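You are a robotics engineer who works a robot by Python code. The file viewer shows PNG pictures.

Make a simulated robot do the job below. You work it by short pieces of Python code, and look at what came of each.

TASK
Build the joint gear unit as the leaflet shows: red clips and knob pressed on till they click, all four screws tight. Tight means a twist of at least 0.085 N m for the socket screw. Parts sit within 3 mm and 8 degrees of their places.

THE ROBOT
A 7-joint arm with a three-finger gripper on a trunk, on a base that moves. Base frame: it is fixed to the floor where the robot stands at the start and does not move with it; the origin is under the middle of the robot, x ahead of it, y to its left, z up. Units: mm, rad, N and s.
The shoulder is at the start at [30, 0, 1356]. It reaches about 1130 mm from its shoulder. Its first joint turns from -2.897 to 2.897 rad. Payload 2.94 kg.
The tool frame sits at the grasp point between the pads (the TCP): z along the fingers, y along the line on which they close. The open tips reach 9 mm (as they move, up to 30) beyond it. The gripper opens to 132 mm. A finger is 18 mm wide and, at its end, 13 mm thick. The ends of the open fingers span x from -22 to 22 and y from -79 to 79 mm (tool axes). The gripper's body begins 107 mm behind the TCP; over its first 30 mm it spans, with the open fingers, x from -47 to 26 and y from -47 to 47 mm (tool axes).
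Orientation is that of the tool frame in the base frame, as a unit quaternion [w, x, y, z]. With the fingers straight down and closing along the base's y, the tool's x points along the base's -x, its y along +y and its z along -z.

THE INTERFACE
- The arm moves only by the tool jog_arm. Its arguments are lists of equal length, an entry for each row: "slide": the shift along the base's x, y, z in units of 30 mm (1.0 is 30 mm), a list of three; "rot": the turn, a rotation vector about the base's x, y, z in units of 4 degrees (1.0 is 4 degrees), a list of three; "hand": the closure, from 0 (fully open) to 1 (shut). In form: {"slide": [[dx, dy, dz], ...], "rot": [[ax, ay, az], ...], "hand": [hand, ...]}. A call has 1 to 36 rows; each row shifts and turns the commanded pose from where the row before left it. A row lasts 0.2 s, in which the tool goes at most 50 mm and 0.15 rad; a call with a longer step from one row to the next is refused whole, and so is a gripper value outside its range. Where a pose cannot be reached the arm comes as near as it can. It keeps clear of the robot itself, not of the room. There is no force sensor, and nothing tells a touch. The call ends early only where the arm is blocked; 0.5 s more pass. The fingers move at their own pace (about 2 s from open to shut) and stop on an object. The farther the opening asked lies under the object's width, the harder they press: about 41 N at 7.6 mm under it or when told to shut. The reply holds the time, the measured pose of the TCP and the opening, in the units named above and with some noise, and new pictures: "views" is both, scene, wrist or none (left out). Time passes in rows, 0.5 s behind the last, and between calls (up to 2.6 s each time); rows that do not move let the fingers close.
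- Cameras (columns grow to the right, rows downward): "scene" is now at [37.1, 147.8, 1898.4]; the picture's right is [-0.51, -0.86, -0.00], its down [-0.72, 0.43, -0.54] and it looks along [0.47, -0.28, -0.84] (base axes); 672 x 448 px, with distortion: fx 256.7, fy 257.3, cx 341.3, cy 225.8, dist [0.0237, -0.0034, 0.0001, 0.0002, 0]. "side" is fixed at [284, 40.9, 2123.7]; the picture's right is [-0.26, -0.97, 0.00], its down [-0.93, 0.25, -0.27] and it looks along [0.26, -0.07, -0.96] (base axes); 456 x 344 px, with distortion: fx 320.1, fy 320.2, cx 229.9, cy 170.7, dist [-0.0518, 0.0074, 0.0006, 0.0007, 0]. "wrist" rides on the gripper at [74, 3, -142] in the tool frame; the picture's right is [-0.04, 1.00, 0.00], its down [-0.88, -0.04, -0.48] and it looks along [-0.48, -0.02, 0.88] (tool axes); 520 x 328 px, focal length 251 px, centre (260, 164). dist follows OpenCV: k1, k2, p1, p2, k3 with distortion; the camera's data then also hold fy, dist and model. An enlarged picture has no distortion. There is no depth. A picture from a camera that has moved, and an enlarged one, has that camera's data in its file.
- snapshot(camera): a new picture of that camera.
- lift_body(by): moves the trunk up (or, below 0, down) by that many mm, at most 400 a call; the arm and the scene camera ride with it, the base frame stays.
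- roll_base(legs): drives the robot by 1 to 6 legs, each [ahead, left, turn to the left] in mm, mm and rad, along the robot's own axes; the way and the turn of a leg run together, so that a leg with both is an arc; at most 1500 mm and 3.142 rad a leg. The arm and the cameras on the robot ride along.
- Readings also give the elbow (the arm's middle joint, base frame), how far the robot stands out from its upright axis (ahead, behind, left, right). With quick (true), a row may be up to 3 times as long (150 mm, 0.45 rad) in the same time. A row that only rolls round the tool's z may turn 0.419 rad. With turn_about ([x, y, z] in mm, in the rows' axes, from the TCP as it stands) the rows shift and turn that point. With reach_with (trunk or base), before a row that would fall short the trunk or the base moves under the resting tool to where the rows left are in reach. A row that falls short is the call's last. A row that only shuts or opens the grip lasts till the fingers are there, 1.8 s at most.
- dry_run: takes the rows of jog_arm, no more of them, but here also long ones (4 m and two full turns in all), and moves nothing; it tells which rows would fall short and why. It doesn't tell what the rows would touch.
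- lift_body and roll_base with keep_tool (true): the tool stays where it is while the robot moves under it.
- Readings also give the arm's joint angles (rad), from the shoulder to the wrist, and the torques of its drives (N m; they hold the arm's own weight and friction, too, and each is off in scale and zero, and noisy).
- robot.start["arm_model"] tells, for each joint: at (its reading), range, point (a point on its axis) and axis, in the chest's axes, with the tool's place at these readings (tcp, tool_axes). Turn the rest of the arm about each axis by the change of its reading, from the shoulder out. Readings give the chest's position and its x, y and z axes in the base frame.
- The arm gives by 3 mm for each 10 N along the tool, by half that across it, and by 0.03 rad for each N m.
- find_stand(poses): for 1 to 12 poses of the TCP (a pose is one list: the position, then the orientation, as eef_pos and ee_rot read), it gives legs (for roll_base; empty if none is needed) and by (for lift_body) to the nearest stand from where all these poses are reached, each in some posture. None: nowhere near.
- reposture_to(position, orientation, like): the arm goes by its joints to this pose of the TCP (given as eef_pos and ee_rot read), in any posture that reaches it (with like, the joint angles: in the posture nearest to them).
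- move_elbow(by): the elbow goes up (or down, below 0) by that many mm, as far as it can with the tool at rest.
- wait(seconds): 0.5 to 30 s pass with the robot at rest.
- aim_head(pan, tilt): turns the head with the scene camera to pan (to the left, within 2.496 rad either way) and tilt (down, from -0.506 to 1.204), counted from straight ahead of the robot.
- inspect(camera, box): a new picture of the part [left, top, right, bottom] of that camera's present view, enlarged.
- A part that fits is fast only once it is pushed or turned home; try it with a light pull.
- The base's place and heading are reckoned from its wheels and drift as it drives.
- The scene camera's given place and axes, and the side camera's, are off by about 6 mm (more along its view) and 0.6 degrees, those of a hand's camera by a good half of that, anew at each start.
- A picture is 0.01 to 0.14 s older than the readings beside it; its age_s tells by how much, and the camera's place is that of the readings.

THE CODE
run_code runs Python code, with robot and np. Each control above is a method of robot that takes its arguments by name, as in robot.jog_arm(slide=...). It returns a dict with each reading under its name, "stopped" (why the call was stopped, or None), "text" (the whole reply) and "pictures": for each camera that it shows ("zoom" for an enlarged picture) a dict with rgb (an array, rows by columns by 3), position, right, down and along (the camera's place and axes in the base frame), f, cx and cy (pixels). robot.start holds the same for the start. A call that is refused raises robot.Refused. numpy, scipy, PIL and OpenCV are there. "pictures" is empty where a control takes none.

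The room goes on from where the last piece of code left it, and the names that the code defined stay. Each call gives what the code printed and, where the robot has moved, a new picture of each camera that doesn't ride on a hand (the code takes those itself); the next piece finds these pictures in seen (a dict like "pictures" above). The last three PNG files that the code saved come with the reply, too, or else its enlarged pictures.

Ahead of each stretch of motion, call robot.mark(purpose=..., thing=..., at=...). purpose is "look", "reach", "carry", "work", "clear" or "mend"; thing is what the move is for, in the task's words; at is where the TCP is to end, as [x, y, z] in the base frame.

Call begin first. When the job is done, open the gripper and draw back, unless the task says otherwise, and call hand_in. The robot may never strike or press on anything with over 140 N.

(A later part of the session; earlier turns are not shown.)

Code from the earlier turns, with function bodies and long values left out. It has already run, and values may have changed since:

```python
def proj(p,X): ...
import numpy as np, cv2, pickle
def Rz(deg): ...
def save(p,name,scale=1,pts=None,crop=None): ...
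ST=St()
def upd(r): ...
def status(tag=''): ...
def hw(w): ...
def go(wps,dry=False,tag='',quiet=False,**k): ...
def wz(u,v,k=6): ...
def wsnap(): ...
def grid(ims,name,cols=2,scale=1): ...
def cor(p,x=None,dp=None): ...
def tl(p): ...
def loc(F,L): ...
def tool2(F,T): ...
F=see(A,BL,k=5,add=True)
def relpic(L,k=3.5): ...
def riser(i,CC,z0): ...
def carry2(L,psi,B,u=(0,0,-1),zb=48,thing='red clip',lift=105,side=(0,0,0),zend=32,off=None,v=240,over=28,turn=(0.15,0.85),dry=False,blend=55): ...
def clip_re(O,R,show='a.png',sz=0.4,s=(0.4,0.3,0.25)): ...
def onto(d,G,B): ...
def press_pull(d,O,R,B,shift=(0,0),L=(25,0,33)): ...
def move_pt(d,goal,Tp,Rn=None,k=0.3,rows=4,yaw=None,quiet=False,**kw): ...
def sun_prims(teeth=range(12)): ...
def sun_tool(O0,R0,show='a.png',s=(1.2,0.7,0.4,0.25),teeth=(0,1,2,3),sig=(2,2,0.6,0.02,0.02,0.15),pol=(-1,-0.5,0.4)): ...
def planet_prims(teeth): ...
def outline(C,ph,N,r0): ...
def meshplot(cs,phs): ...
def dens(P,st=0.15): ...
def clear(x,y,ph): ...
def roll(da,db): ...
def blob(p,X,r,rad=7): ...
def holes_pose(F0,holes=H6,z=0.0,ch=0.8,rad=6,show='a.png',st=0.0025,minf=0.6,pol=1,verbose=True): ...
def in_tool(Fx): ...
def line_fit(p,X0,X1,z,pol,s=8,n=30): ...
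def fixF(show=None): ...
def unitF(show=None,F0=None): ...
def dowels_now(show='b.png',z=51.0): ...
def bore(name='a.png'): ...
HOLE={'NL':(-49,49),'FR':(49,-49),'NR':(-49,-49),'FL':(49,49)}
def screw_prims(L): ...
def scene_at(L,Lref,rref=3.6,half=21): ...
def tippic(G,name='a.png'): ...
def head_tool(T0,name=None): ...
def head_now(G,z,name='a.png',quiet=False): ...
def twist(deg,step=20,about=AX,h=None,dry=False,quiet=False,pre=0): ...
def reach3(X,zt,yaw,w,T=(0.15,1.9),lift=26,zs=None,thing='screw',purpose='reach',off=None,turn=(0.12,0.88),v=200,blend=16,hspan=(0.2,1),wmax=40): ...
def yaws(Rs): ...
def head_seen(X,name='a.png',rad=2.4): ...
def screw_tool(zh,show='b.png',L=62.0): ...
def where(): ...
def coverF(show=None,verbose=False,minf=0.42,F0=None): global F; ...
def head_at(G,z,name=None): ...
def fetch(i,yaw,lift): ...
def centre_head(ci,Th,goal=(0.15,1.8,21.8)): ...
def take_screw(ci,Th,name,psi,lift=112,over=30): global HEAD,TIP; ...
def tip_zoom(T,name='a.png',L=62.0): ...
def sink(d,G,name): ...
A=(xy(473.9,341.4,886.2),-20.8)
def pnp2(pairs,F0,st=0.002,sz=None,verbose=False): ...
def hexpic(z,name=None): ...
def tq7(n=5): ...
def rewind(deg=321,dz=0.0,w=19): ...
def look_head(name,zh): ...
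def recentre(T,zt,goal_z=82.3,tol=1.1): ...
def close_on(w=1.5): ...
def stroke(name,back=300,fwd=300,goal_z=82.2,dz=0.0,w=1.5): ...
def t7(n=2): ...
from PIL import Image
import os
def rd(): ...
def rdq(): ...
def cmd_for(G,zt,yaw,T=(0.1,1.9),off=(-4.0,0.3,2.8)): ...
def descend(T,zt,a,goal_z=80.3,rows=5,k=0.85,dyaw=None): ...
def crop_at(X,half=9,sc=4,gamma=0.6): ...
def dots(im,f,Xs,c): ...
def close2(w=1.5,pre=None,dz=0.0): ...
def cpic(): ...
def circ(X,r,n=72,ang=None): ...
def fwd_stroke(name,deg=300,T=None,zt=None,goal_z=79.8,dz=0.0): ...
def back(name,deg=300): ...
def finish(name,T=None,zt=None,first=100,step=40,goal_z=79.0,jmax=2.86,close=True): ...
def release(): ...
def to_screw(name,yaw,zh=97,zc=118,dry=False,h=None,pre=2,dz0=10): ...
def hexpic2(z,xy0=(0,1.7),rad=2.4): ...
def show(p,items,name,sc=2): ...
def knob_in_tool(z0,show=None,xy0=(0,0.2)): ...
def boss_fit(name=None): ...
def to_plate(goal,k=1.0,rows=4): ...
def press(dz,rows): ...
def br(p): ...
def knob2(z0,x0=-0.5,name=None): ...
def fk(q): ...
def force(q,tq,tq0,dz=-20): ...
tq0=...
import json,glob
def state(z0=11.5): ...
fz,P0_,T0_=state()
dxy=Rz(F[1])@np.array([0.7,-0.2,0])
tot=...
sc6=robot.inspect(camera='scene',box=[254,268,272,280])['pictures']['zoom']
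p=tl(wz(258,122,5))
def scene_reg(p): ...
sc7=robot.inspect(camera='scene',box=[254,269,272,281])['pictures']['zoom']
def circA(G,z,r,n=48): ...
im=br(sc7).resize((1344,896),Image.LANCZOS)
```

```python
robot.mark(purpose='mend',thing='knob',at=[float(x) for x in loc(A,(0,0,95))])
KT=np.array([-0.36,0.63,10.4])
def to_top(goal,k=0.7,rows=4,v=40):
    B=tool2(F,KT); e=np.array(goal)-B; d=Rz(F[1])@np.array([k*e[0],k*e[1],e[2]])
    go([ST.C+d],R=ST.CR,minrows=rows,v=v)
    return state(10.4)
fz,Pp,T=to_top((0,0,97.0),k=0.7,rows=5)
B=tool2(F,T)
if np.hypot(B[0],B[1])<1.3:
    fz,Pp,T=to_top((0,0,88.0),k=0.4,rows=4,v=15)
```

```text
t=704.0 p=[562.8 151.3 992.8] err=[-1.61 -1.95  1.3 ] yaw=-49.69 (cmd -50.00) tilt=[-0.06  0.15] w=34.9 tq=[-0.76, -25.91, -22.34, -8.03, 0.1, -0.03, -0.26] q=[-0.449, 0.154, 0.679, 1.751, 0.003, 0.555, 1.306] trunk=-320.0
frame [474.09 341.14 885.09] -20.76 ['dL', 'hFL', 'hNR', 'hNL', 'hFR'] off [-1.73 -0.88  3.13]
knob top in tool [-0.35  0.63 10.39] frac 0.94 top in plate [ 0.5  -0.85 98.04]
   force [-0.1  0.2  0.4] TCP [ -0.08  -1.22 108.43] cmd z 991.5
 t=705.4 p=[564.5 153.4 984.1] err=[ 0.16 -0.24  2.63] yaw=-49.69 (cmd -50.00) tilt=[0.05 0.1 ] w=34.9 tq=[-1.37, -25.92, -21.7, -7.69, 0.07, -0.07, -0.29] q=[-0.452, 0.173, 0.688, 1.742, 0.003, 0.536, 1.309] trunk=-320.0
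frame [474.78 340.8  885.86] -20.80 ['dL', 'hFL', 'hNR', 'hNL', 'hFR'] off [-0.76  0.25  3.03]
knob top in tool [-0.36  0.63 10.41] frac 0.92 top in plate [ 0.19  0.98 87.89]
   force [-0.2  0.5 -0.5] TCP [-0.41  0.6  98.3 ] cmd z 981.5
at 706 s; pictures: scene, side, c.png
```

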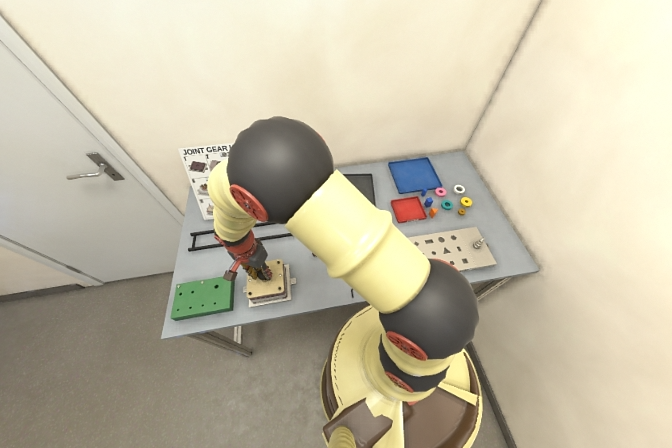

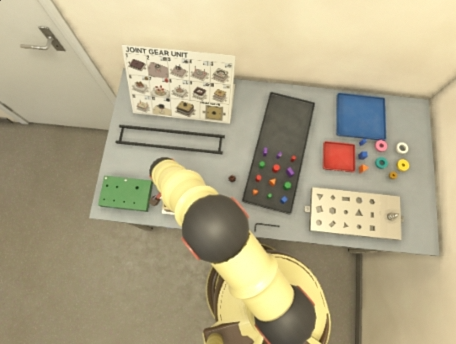

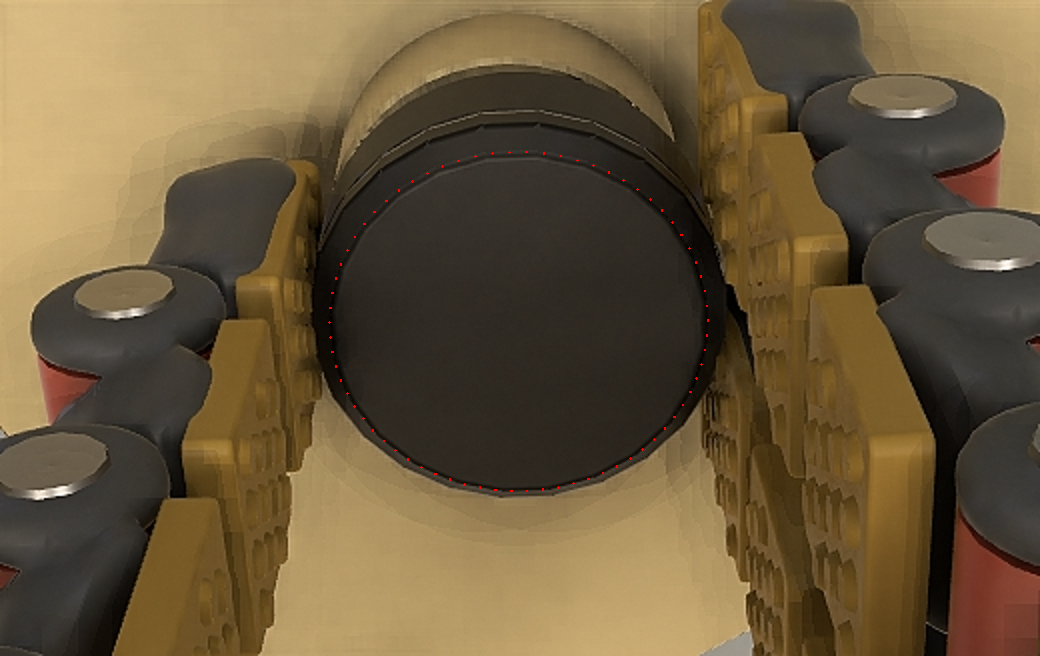

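```python
import io,contextlib
CURVE=[]
def step(dz,dxy=(0,0),z0=10.4):
    d=Rz(F[1])@np.array([dxy[0],dxy[1],0])+np.array([0,0,dz])
    with contextlib.redirect_stdout(io.StringIO()):
        go([ST.C+d],R=ST.CR,minrows=1,v=60)
        fz,Pp,T=state(z0)
    B=tool2(F,T); CURVE.append((ST.C[2],fz,B,T))
    print('cmd %.1f  p %.1f  F %s  top %s  inhand %s TCPz %.2f'%(ST.C[2],ST.p[2],fz,B.round(2),T.round(2),Pp[2]))
    return fz,B,T
z0=10.4
for i in range(8):
    fz,B,T=step(-1.7,(0,-0.35) if i<2 else (0,0),z0); z0=T[2]
    if fz[2]<-24: break
```

```text
cmd 979.8  p 982.5  F [ 0.1 -0.6 -0.1]  top [ 0.34  0.31 86.1 ]  inhand [-0.35  0.62 10.39] TCPz 96.49
cmd 978.1  p 982.0  F [ 0.5 -0.1 -2.5]  top [ 0.71 -0.11 85.6 ]  inhand [-0.36  0.63 10.4 ] TCPz 96.00
cmd 976.4  p 980.1  F [ 0.8 -1.  -5. ]  top [ 0.14 -0.1  84.3 ]  inhand [-0.36  0.62 10.41] TCPz 94.71
cmd 974.7  p 980.1  F [ 2.1  1.  -8.4]  top [ 0.34 -0.03 84.21]  inhand [-0.36  0.62 10.41] TCPz 94.63
cmd 973.0  p 980.1  F [  2.    0.7 -12.8]  top [ 0.25  0.1  84.25]  inhand [-0.37  0.62 10.41] TCPz 94.66
cmd 971.3  p 980.0  F [  2.3   1.1 -16.7]  top [ 0.26  0.19 84.21]  inhand [-0.37  0.62 10.41] TCPz 94.62
cmd 969.6  p 980.0  F [  3.1   2.  -22.6]  top [ 0.39  0.39 84.07]  inhand [-0.38  0.62 10.44] TCPz 94.51
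cmd 967.9  p 980.3  F [  4.2   3.4 -28.6]  top [ 0.91  0.47 83.86]  inhand [-0.52  0.63 10.53] TCPz 94.39
at 709 s; pictures: scene, side, c.png
```

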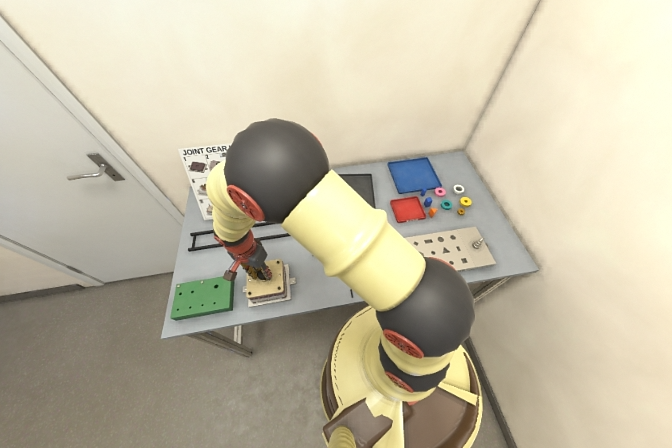

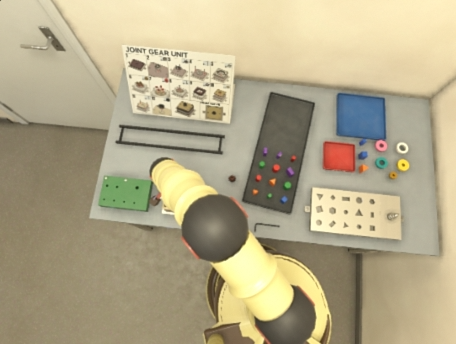

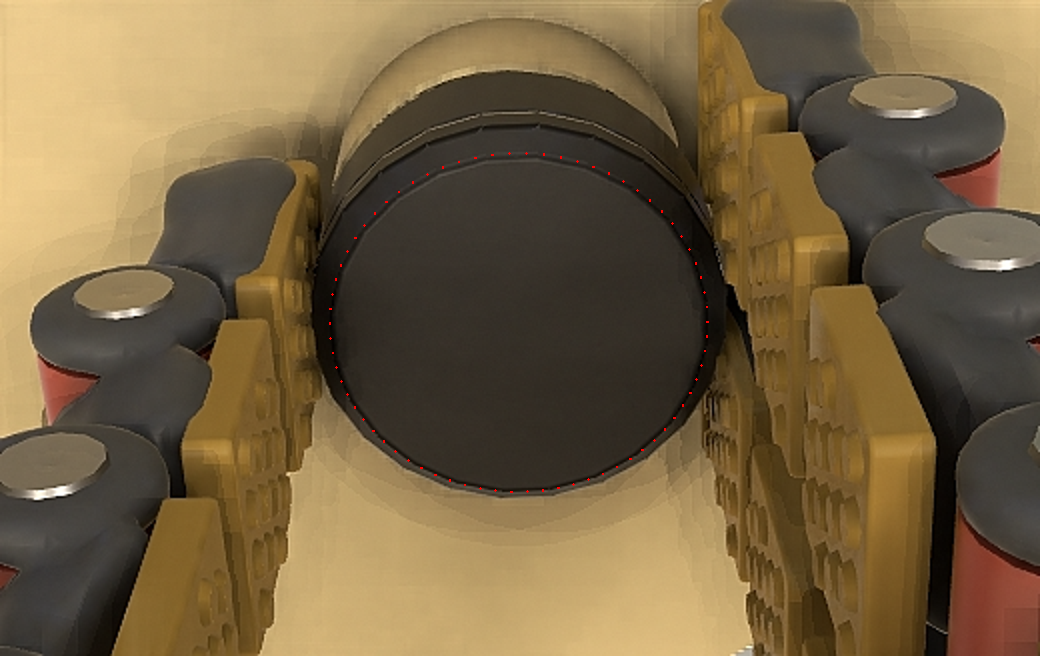

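```python
robot.mark(purpose='work',thing='knob',at=[float(x) for x in loc(A,(0,0,96))])
with contextlib.redirect_stdout(io.StringIO()):
    go([np.r_[ST.C[:2],977.2]],R=ST.CR,minrows=3,v=25)
    fz,Pp,T=state(10.4)
B=tool2(F,T); print('cmd %.1f p %.1f F %s top %s'%(ST.C[2],ST.p[2],fz,B.round(2)))
for i in range(5):
    fz,B,T=step(0.9,(0,0),10.4)
    if (fz[2]>2.6 and B[2]<84.8) or B[2]>86.5: break
```

```text
cmd 977.2 p 980.5 F [ 0.2  0.6 -2.8] top [ 0.92  0.51 83.99]
cmd 978.1  p 980.5  F [-1.7  0.6 -1.6]  top [ 0.74  0.3  84.04]  inhand [-0.57  0.64 10.59] TCPz 94.63
cmd 979.0  p 981.5  F [-1.2  0.2  0.6]  top [-0.56 -0.5  84.17]  inhand [-0.57  0.64 10.6 ] TCPz 94.76
cmd 979.9  p 981.4  F [-0.1  0.3  0.3]  top [-0.25 -0.3  85.11]  inhand [-0.55  0.63 10.56] TCPz 95.67
cmd 980.8  p 983.3  F [-0.  -0.   0.7]  top [ 0.24  0.03 86.33]  inhand [-0.55  0.64 10.57] TCPz 96.91
cmd 981.7  p 983.2  F [-0.   0.   0.7]  top [ 0.27  0.01 86.27]  inhand [-0.56  0.64 10.58] TCPz 96.86
at 712 s; pictures: scene, side, c.png
```

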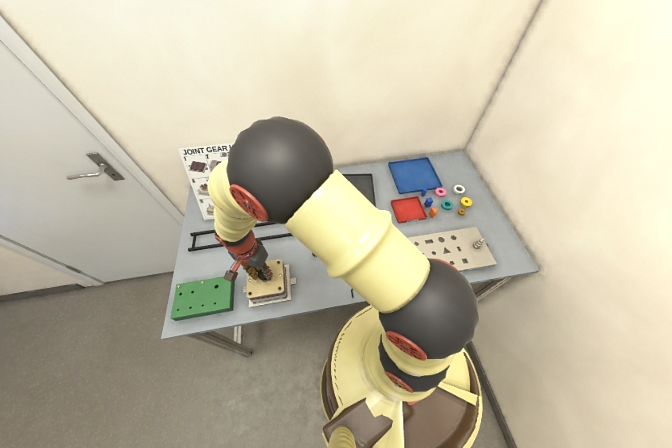

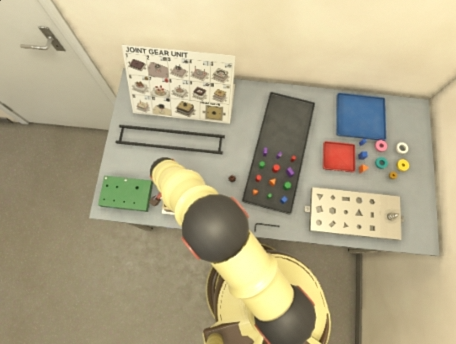

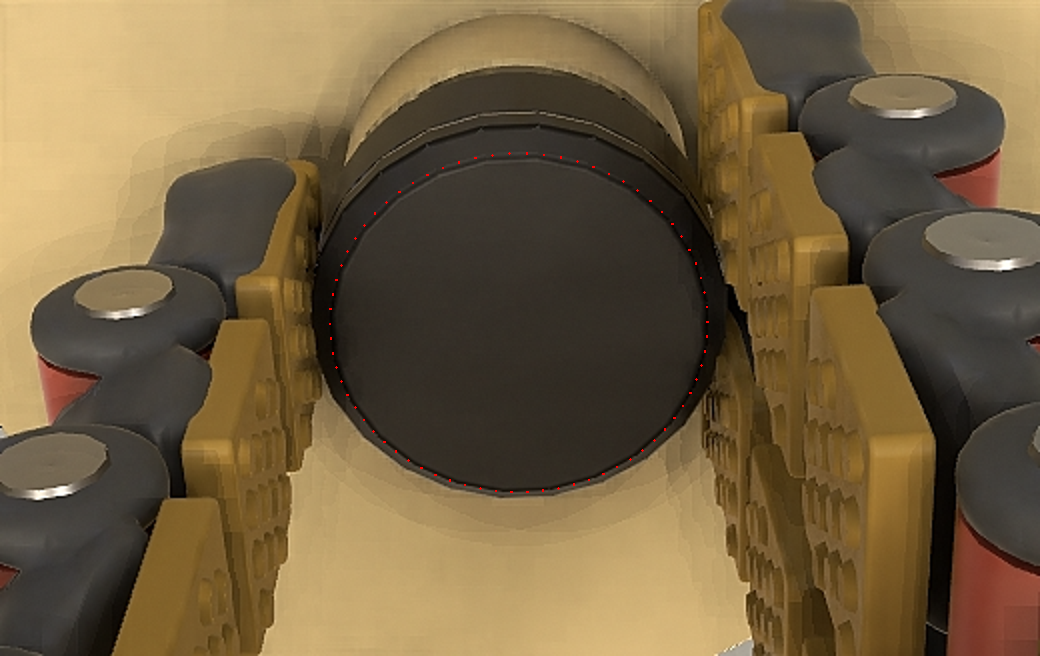

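```python
save(wsnap(),'a.png',2)
r=robot.snapshot(camera='side'); Image.fromarray(r['pictures']['side']['rgb']).resize((912,688),Image.LANCZOS).save('s2.png')
r=robot.inspect(camera='side',box=[172,98,198,118]); LZ=r['pictures']['zoom']; print(LZ['rgb'].shape,LZ['f']); Image.fromarray(LZ['rgb']).resize((1368,1041),Image.LANCZOS).save('l1.png')
```

```text
(347, 456, 3) 4865.7
at 712 s; pictures: a.png, s2.png, l1.png
```

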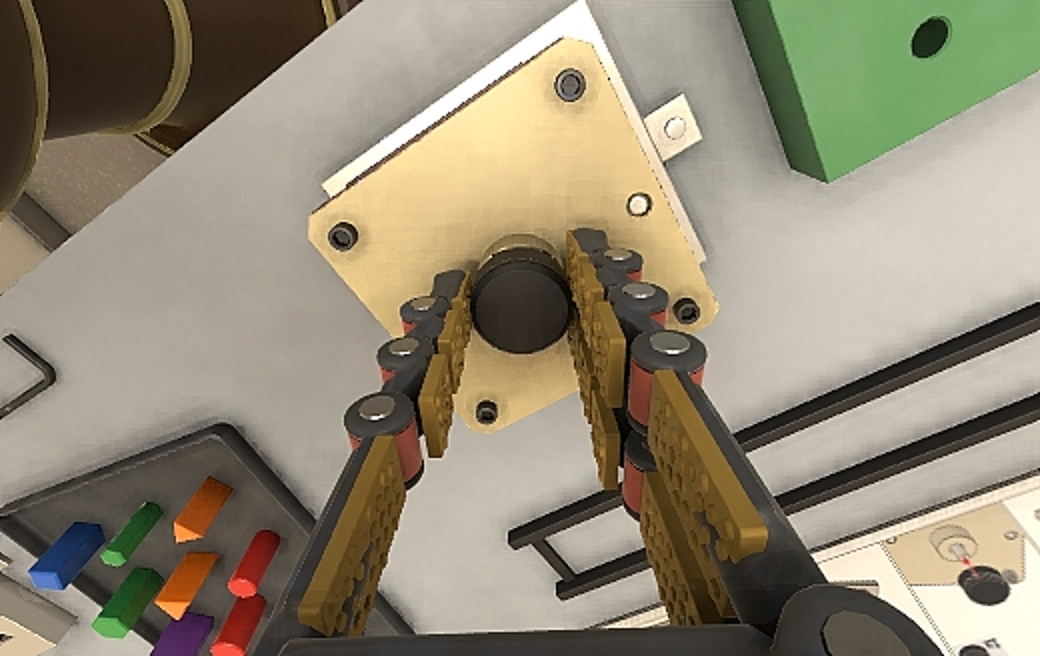

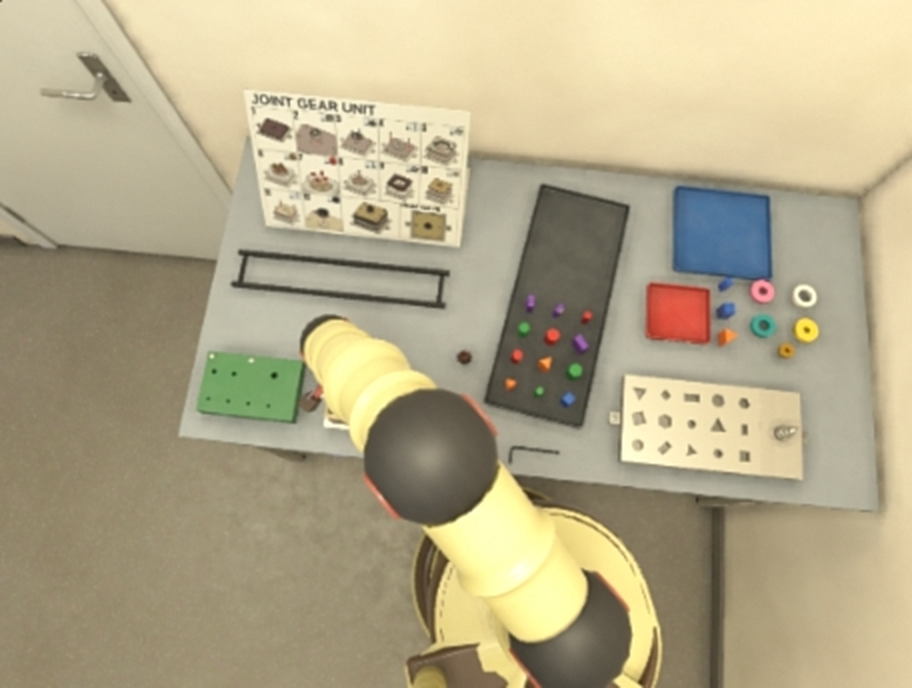

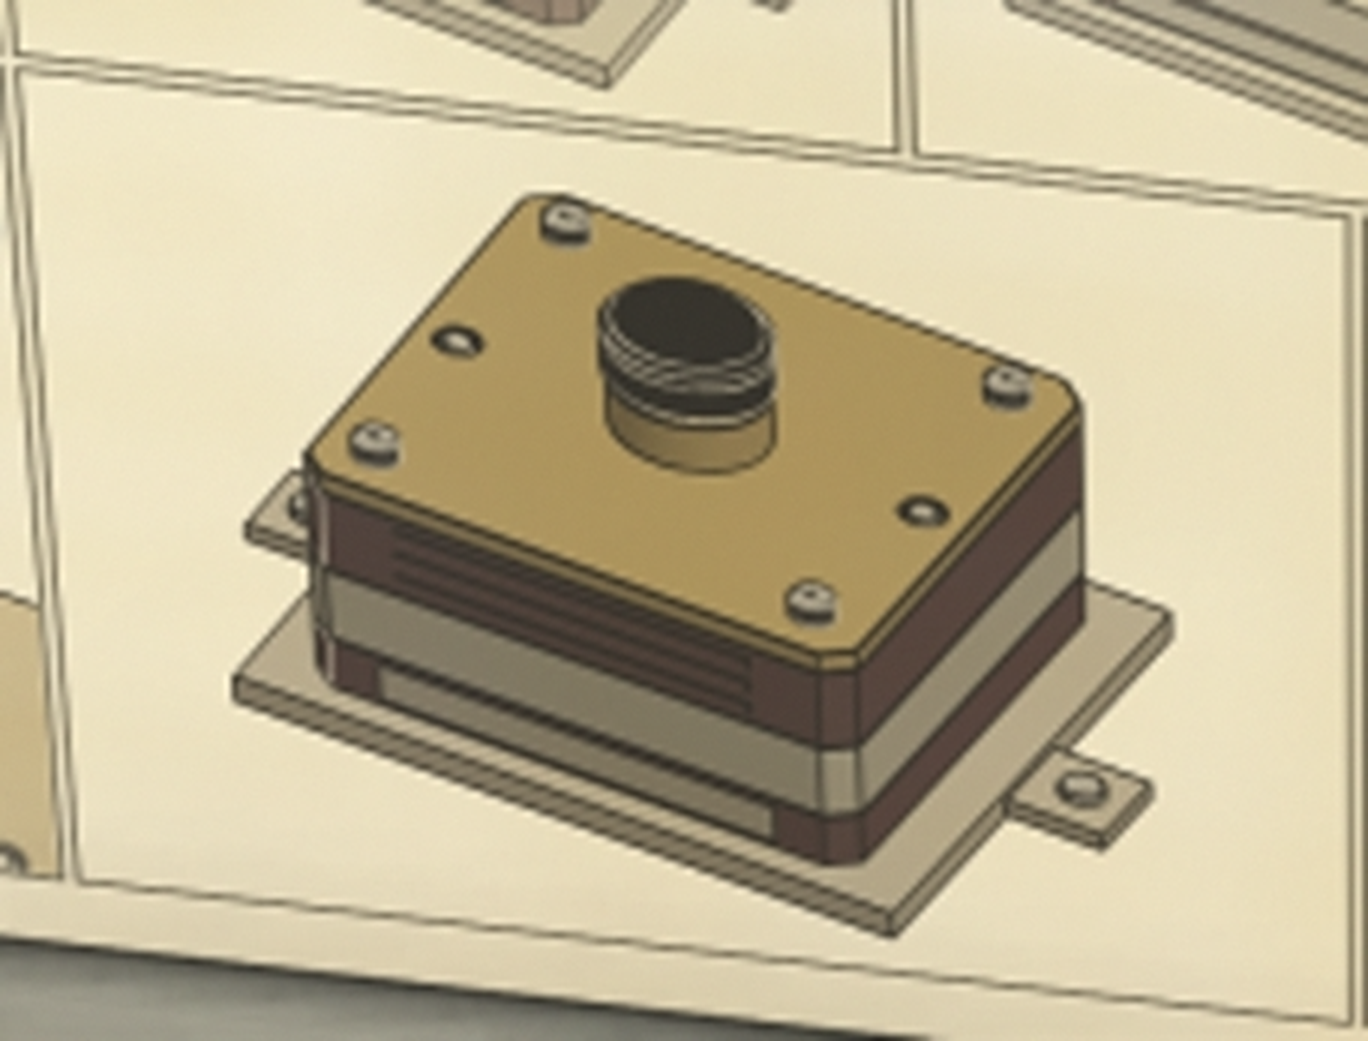

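```python
import cv2
acc=[robot.inspect(camera='side',box=[172,98,198,118])['pictures']['zoom']['rgb'].astype(np.float32) for _ in range(4)]
I3=cv2.resize(np.mean(acc,0),(1368,1041),interpolation=cv2.INTER_CUBIC)
src=np.float32([[20,72],[1348,217],[1350,1022],[80,878]]); dst=np.float32([[0,0],[1400,0],[1400,1120],[0,1120]])
Hm=cv2.getPerspectiveTransform(src,dst); Rr=cv2.warpPerspective(I3,Hm,(1400,1120),flags=cv2.INTER_CUBIC)
Image.fromarray(np.clip(Rr,0,255).astype(np.uint8)).save('l1.png')
def prof(x0,x1,y0,y1):
    g=Rr[y0:y1,x0:x1].mean((1,2)); return g
from scipy.signal import find_peaks
from scipy.ndimage import gaussian_filter1d
def ext(x0,x1,y0,y1):
    g=prof(x0,x1,y0,y1); g2=gaussian_filter1d(g,1.5); d=np.gradient(g2)
    print('x',x0,x1,'dark',[y0+i for i in find_peaks(-g2,prominence=6)[0]],'bright',[y0+i for i in find_peaks(g2,prominence=6)[0]],'edges',[(y0+i,round(d[i],1)) for i in find_peaks(abs(d),height=3)[0]])
P_=cv2.perspectiveTransform(np.float32([[[690,426],[686,321],[838,750],[457,341],[923,511]]]),Hm)[0]; print(P_.round(1))
xk=int(P_[0][0]); xf=int(P_[2][0])
ext(xk-6,xk+6,150,500); ext(xf-6,xf+6,600,1050)
Image.fromarray(np.clip(Rr[130:490,xk-180:xk+180]*1.3,0,255).astype(np.uint8)).resize((1080,1080),Image.LANCZOS).save('l2.png')
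```

```text
[[697.2 380.8]
 [697.3 237.6]
 [845.2 811.5]
 [450.7 299.4]
 [944.7 462.5]]
x 691 703 dark [np.int64(187), np.int64(320), np.int64(360), np.int64(383), np.int64(441)] bright [np.int64(169), np.int64(308), np.int64(329), np.int64(373), np.int64(395)] edges [(np.int64(178), np.float32(-9.6)), (np.int64(325), np.float32(3.1)), (np.int64(335), np.float32(-4.5)), (np.int64(367), np.float32(10.4)), (np.int64(378), np.float32(-11.0)), (np.int64(388), np.float32(7.3)), (np.int64(448), np.float32(6.0))]
x 839 851 dark [np.int64(623), np.int64(674), np.int64(702), np.int64(806), np.int64(911), np.int64(1022)] bright [np.int64(608), np.int64(660), np.int64(687), np.int64(788), np.int64(822), np.int64(987), np.int64(1034)] edges [(np.int64(615), np.float32(-4.0)), (np.int64(632), np.float32(3.9)), (np.int64(668), np.float32(-9.6)), (np.int64(679), np.float32(6.5)), (np.int64(695), np.float32(-6.9)), (np.int64(813), np.float32(9.3)), (np.int64(898), np.float32(-5.4)), (np.int64(978), np.float32(9.3)), (np.int64(1015), np.float32(-9.2)), (np.int64(1027), np.float32(5.3))]
at 712 s; pictures: l1.png, l2.png
```

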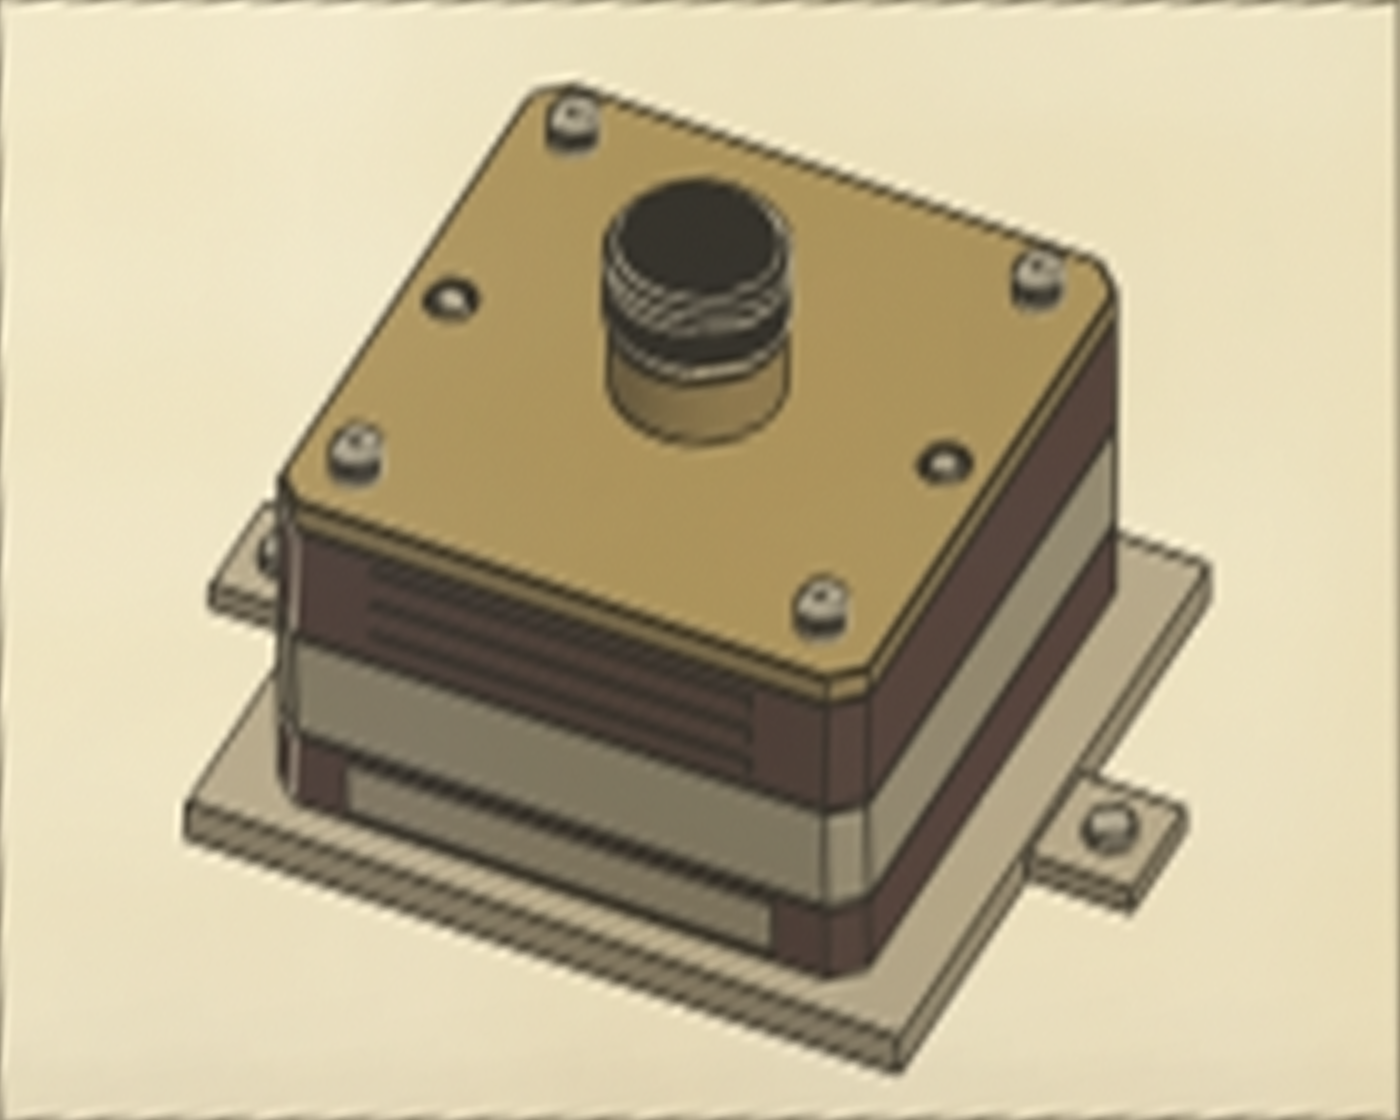

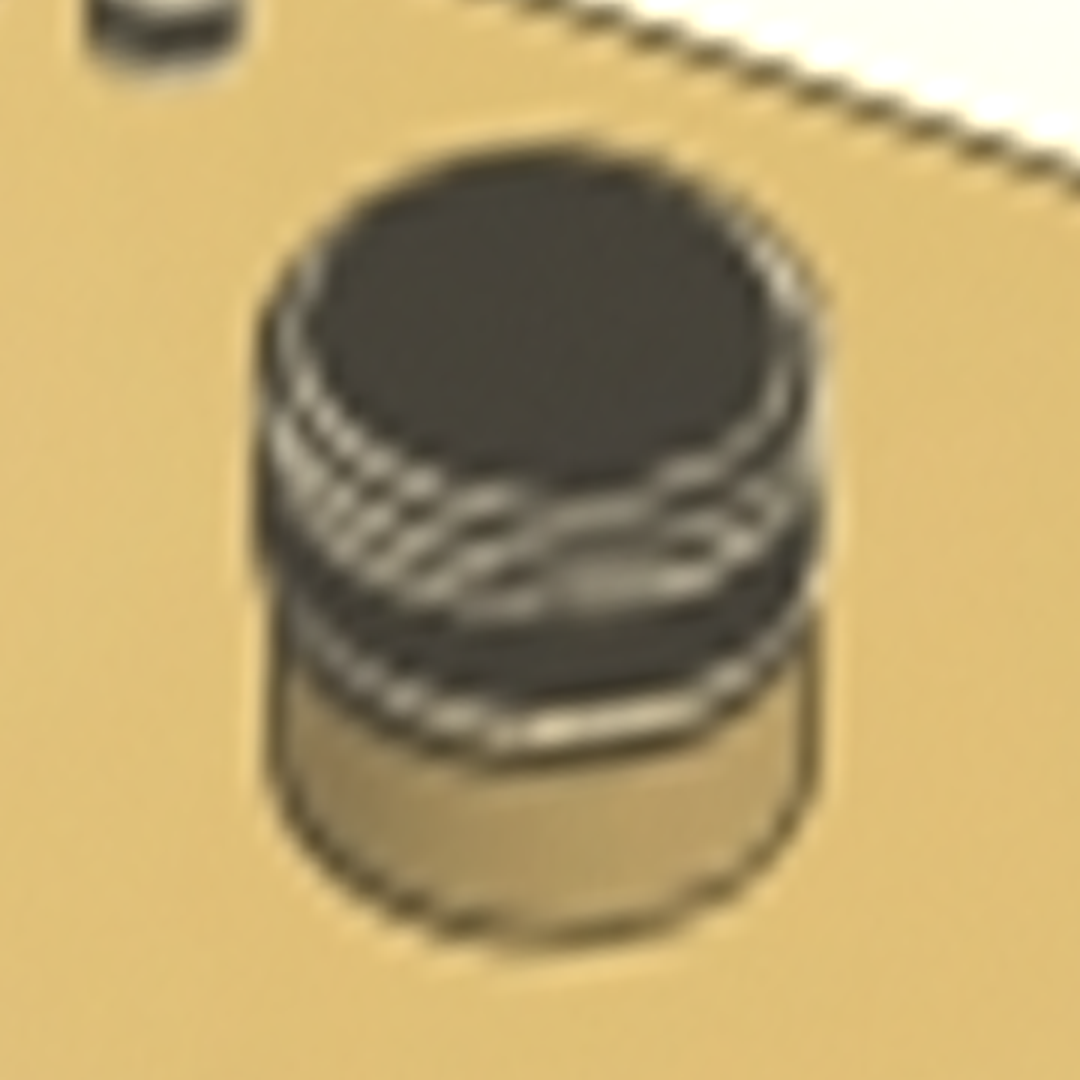

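```python
fz,B,T=step(979.0-ST.C[2],(0,0),10.5)
fz,B,T=step(978.1-ST.C[2],(0,0),10.5)
for i in range(2):
    r=robot.wait(seconds=0.5); upd(r); print(force(r['joint angles'],r['joint torques'],tq0+np.array([0,0.3,0,0,0,0])))
```

```text
cmd 979.0  p 982.6  F [-0.2  0.4  0.9]  top [ 0.05  0.29 85.94]  inhand [-0.55  0.64 10.57] TCPz 96.51
cmd 978.1  p 980.7  F [-0.2  0.1  0.6]  top [-0.51  0.57 84.2 ]  inhand [-0.54  0.64 10.55] TCPz 94.75
[-0.3  0.2  0.1]
[-0.4 -0.1  0.4]
at 715 s; pictures: scene, side, c.png
```

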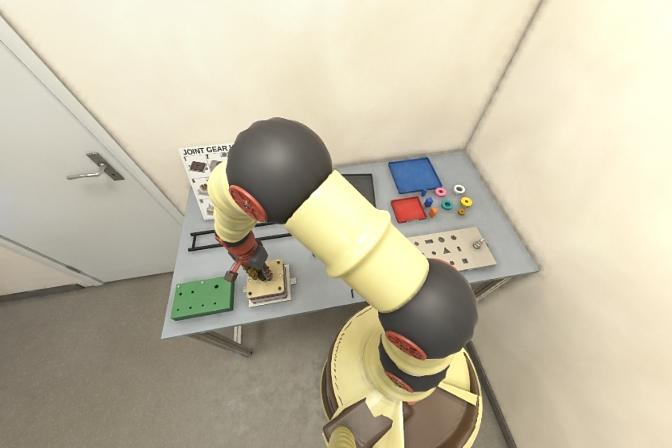

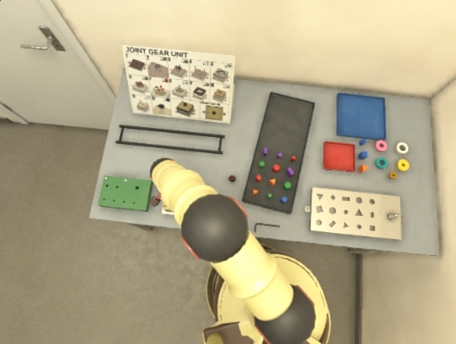

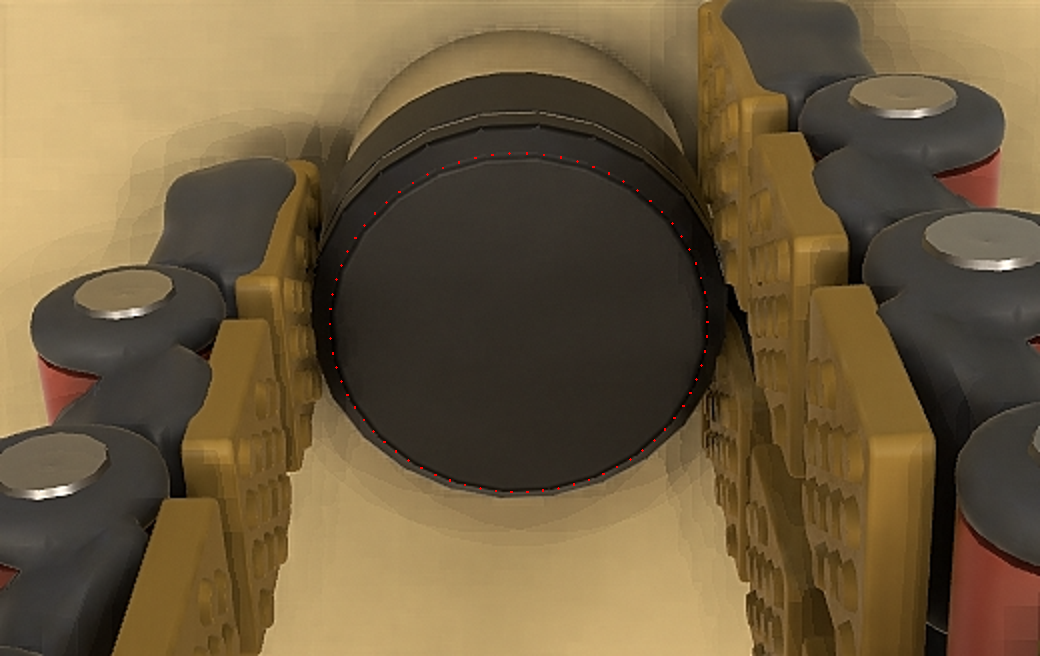

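```python
robot.mark(purpose='work',thing='knob',at=[float(x) for x in ST.p])
sl=[[0,0,z/30] for z in (-2.5,-2.5,0,2.2,2.2)]
r=robot.jog_arm(slide=sl,rot=[[0,0,0]]*5,hand=[float(ST.H)]*5); upd(r); ST.C=ST.C+np.array([0,0,-0.6])
end=ST.C+np.array([-70,-75,135])
robot.mark(purpose='clear',thing='knob',at=[float(x) for x in end+np.array([-1.5,-1,2.5])])
r=robot.jog_arm(slide=[[0,0,0]],rot=[[0,0,0]],hand=[float(hw(50))]); upd(r); ST.H=hw(50); status('open')
coverF(); T=knob2(11.2,name='c.png')
go([ST.C+np.array([0,0,70]),end],R=ST.CR,h=0.0,hspan=(0.25,1),v=150,blend=30)
coverF(); Pp=tool2(F,(0,0,0)); print(Pp)
save(wsnap(),'a.png',2)
r=robot.inspect(camera='scene',box=[236,256,300,310]); Image.fromarray(r['pictures']['zoom']['rgb']).resize((1176,784),Image.LANCZOS).save('b.png')
```

```text
open t=717.2 p=[560.9 153.  980.6] err=[-3.2   0.01  3.1 ] yaw=-49.69 (cmd -50.00) tilt=[0. 0.] w=49.7 tq=[-0.58, -25.17, -21.76, -7.45, 0.14, 0.1, -0.31] q=[-0.454, 0.175, 0.693, 1.745, 0.0, 0.525, 1.312] trunk=-320.0
frame [474.01 340.84 885.83] -20.84 ['dL', 'hNR', 'hNL', 'hFR'] off [-1.99  1.58  3.58]
knob top in tool [-1.33  0.53 10.78] frac 1.00 top in plate [-0.79 -0.21 84.1 ]
 t=719.3 p=[ 492.3   79.9 1116.9] err=[-1.8   1.91  4.4 ] yaw=-49.80 (cmd -50.00) tilt=[-0.1   0.05] w=132.1 tq=[-1.71, -16.34, -20.74, -10.22, 0.04, 0.01, -0.25] q=[-0.363, -0.194, 0.59, 2.007, -0.002, 0.737, 1.222] trunk=-320.0
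frame [473.4  340.39 886.38] -20.60 ['dL', 'dR', 'hFL', 'hNR', 'hNL', 'hFR'] off [-0.83  2.89  3.8 ]
[-41.   -93.02 230.1 ]
at 719 s; pictures: scene, side, c.png, a.png, b.png
```

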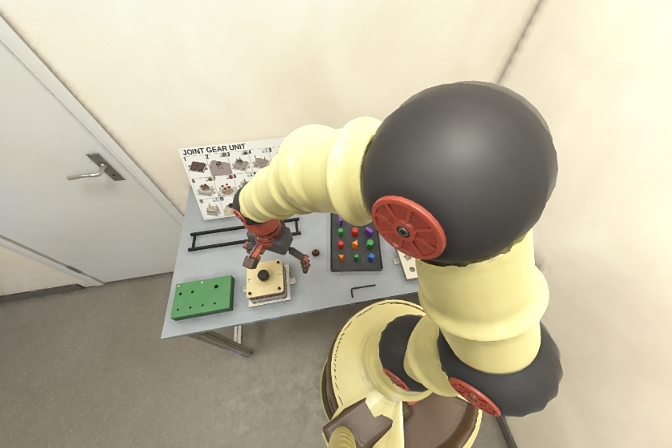

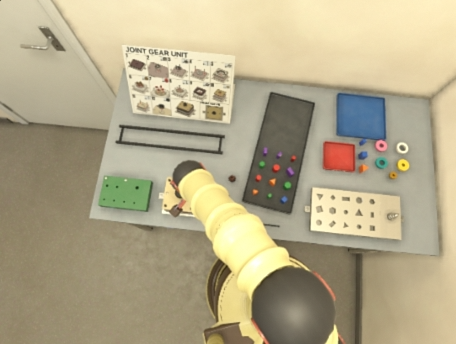

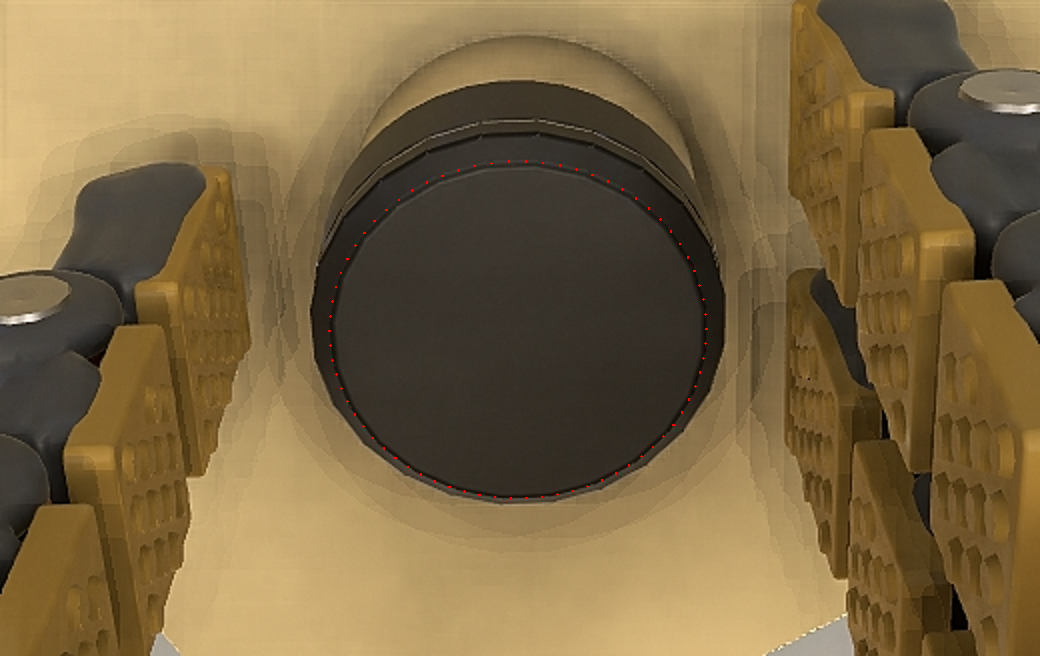

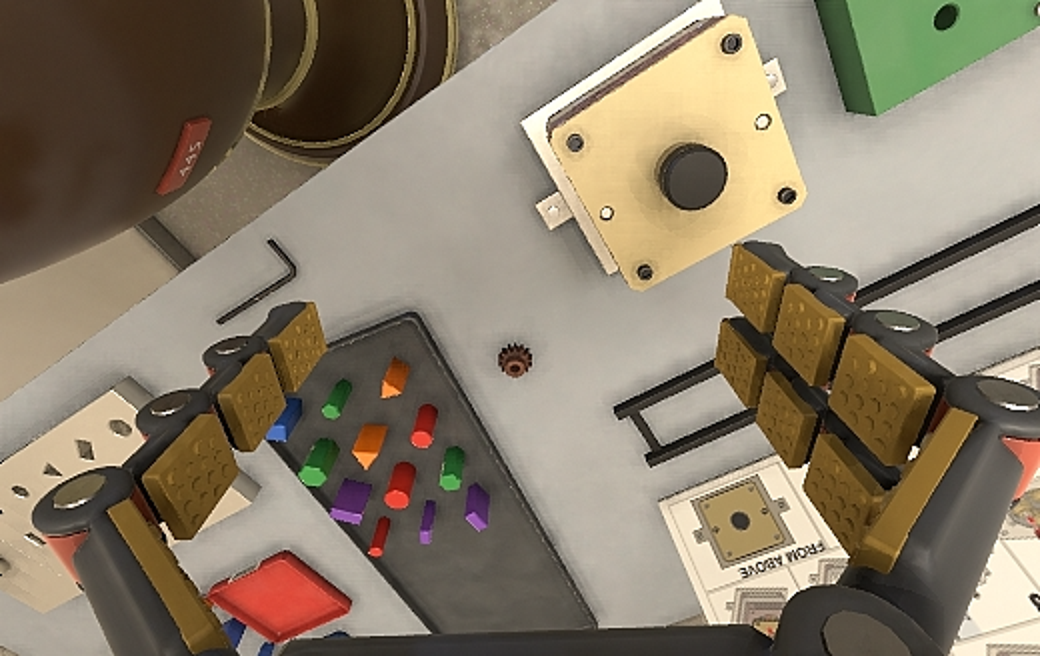

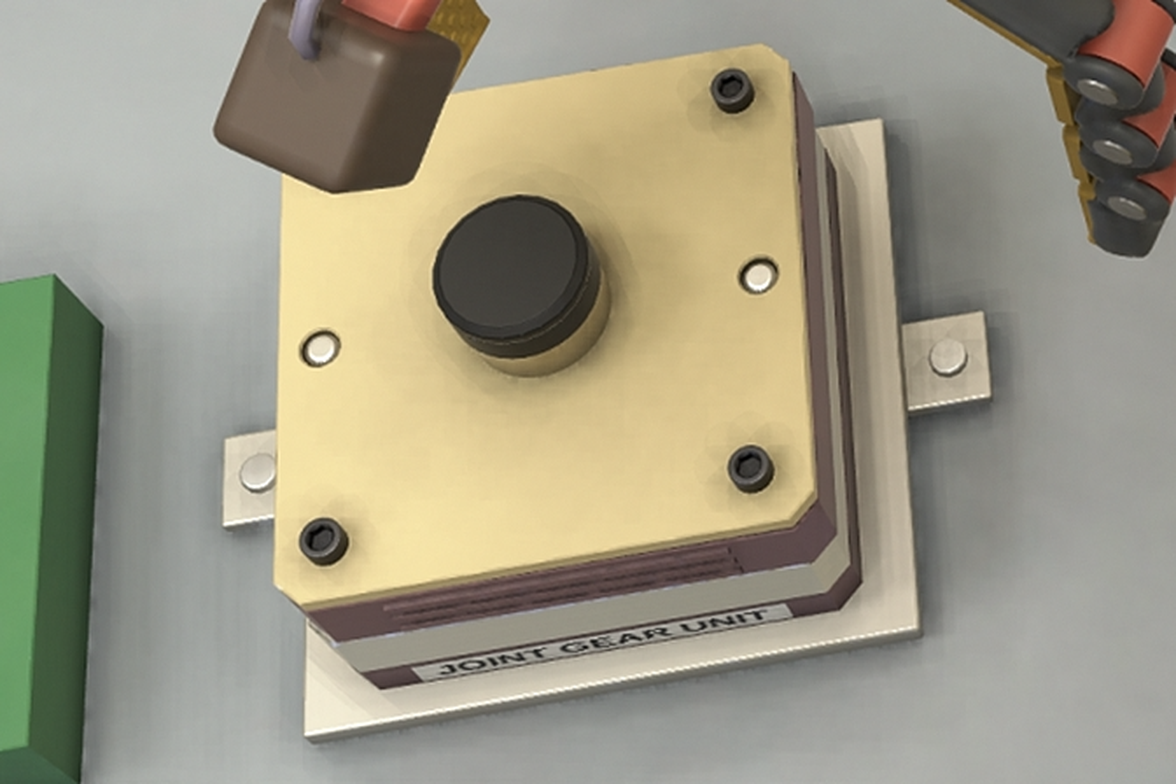

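```python
s0=robot.start['pictures'].get('side') if 'side' in robot.start['pictures'] else None
print(list(robot.start['pictures']))
now=robot.snapshot(camera='side')['pictures']['side']['rgb']
if s0 is None:
    f0_=[f for f in sorted(glob.glob('pics/*side.png'),key=lambda s:int(os.path.basename(s).split('_')[0]))][0]; a0=np.array(Image.open(f0_).convert('RGB'))
else: a0=s0['rgb']
grid([Image.fromarray(a0[35:265,80:450]).resize((1110,690),Image.LANCZOS),Image.fromarray(now[35:265,80:450]).resize((1110,690),Image.LANCZOS)],'g.png',1,1.0)
W=cor(wsnap()); hs_=[crop_at(loc(F,(*HOLE[n],55)),half=10)[0] for n in ('NL','FL','FR','NR')]
grid(hs_,'a.png',4,0.7)
```

```text
['scene', 'wrist', 'side']
at 719 s; pictures: g.png, a.png
```

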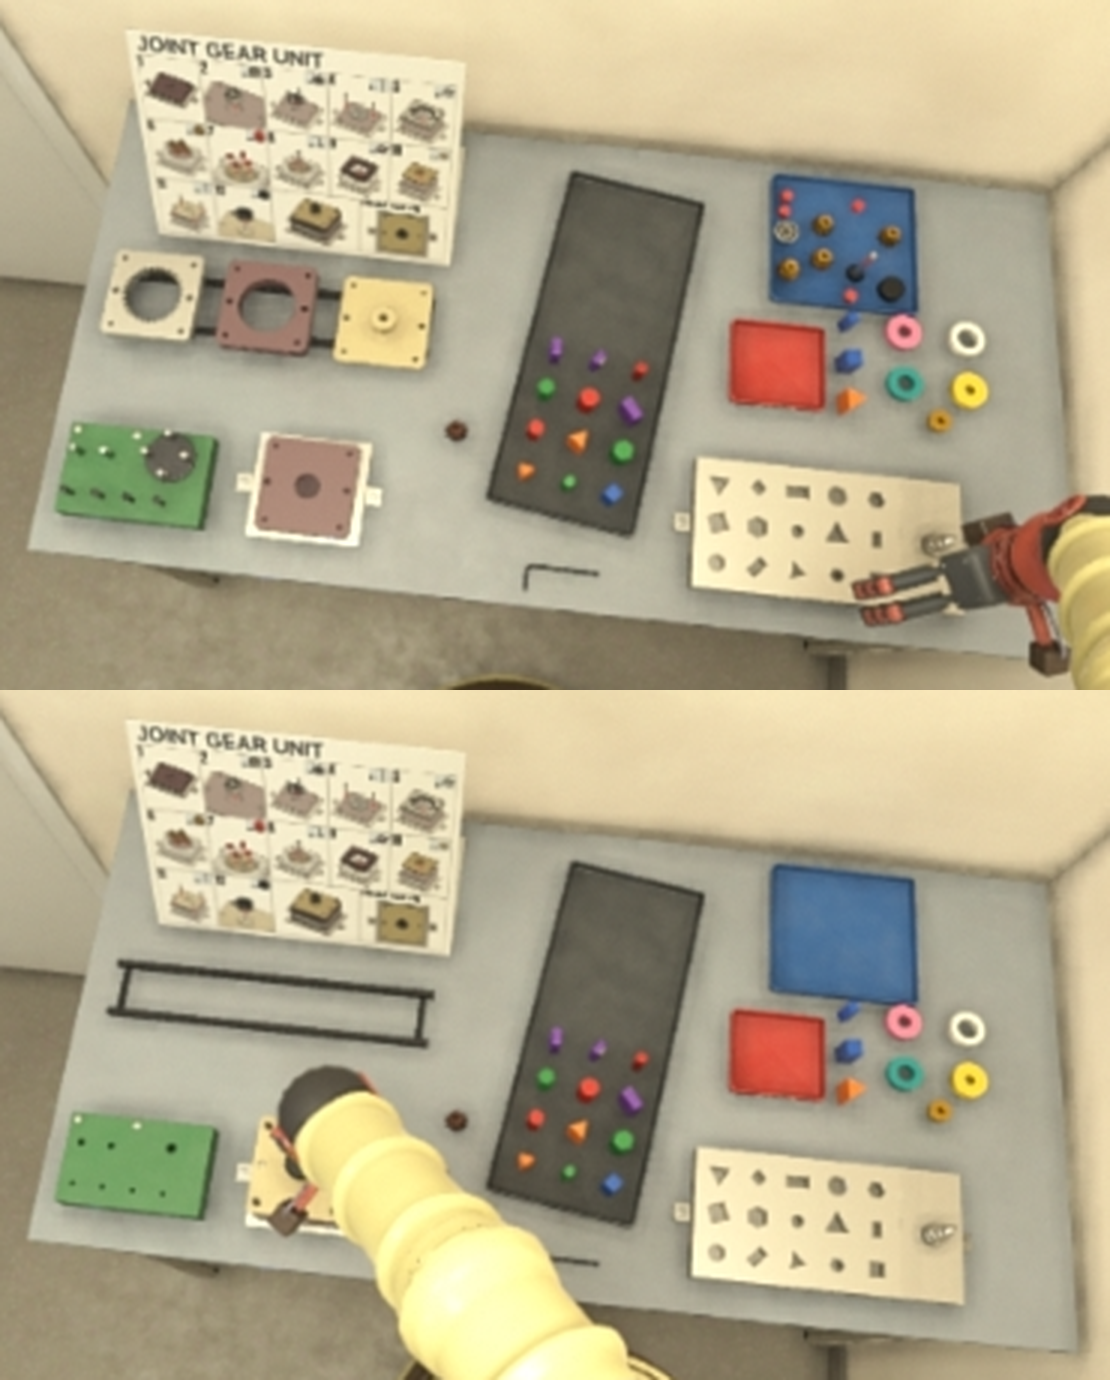

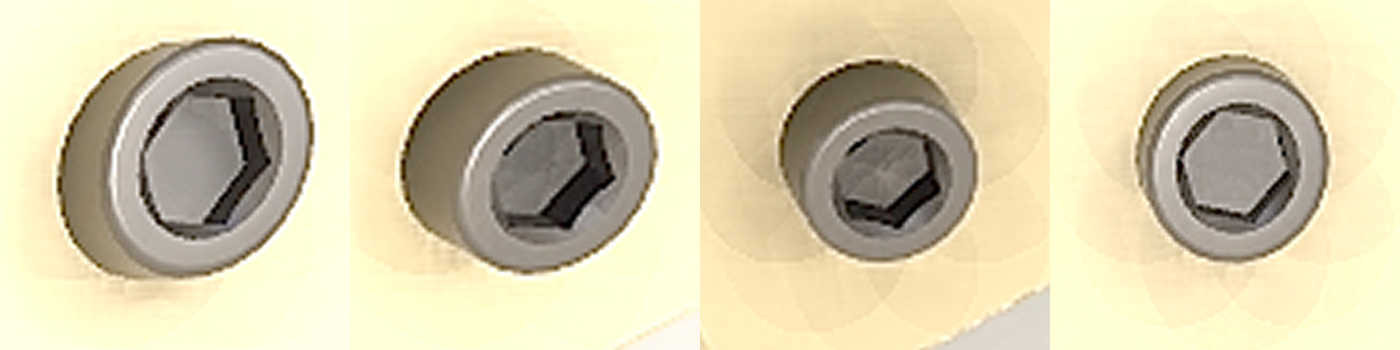

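Request:
hand_in()

```text
Handed in.
```

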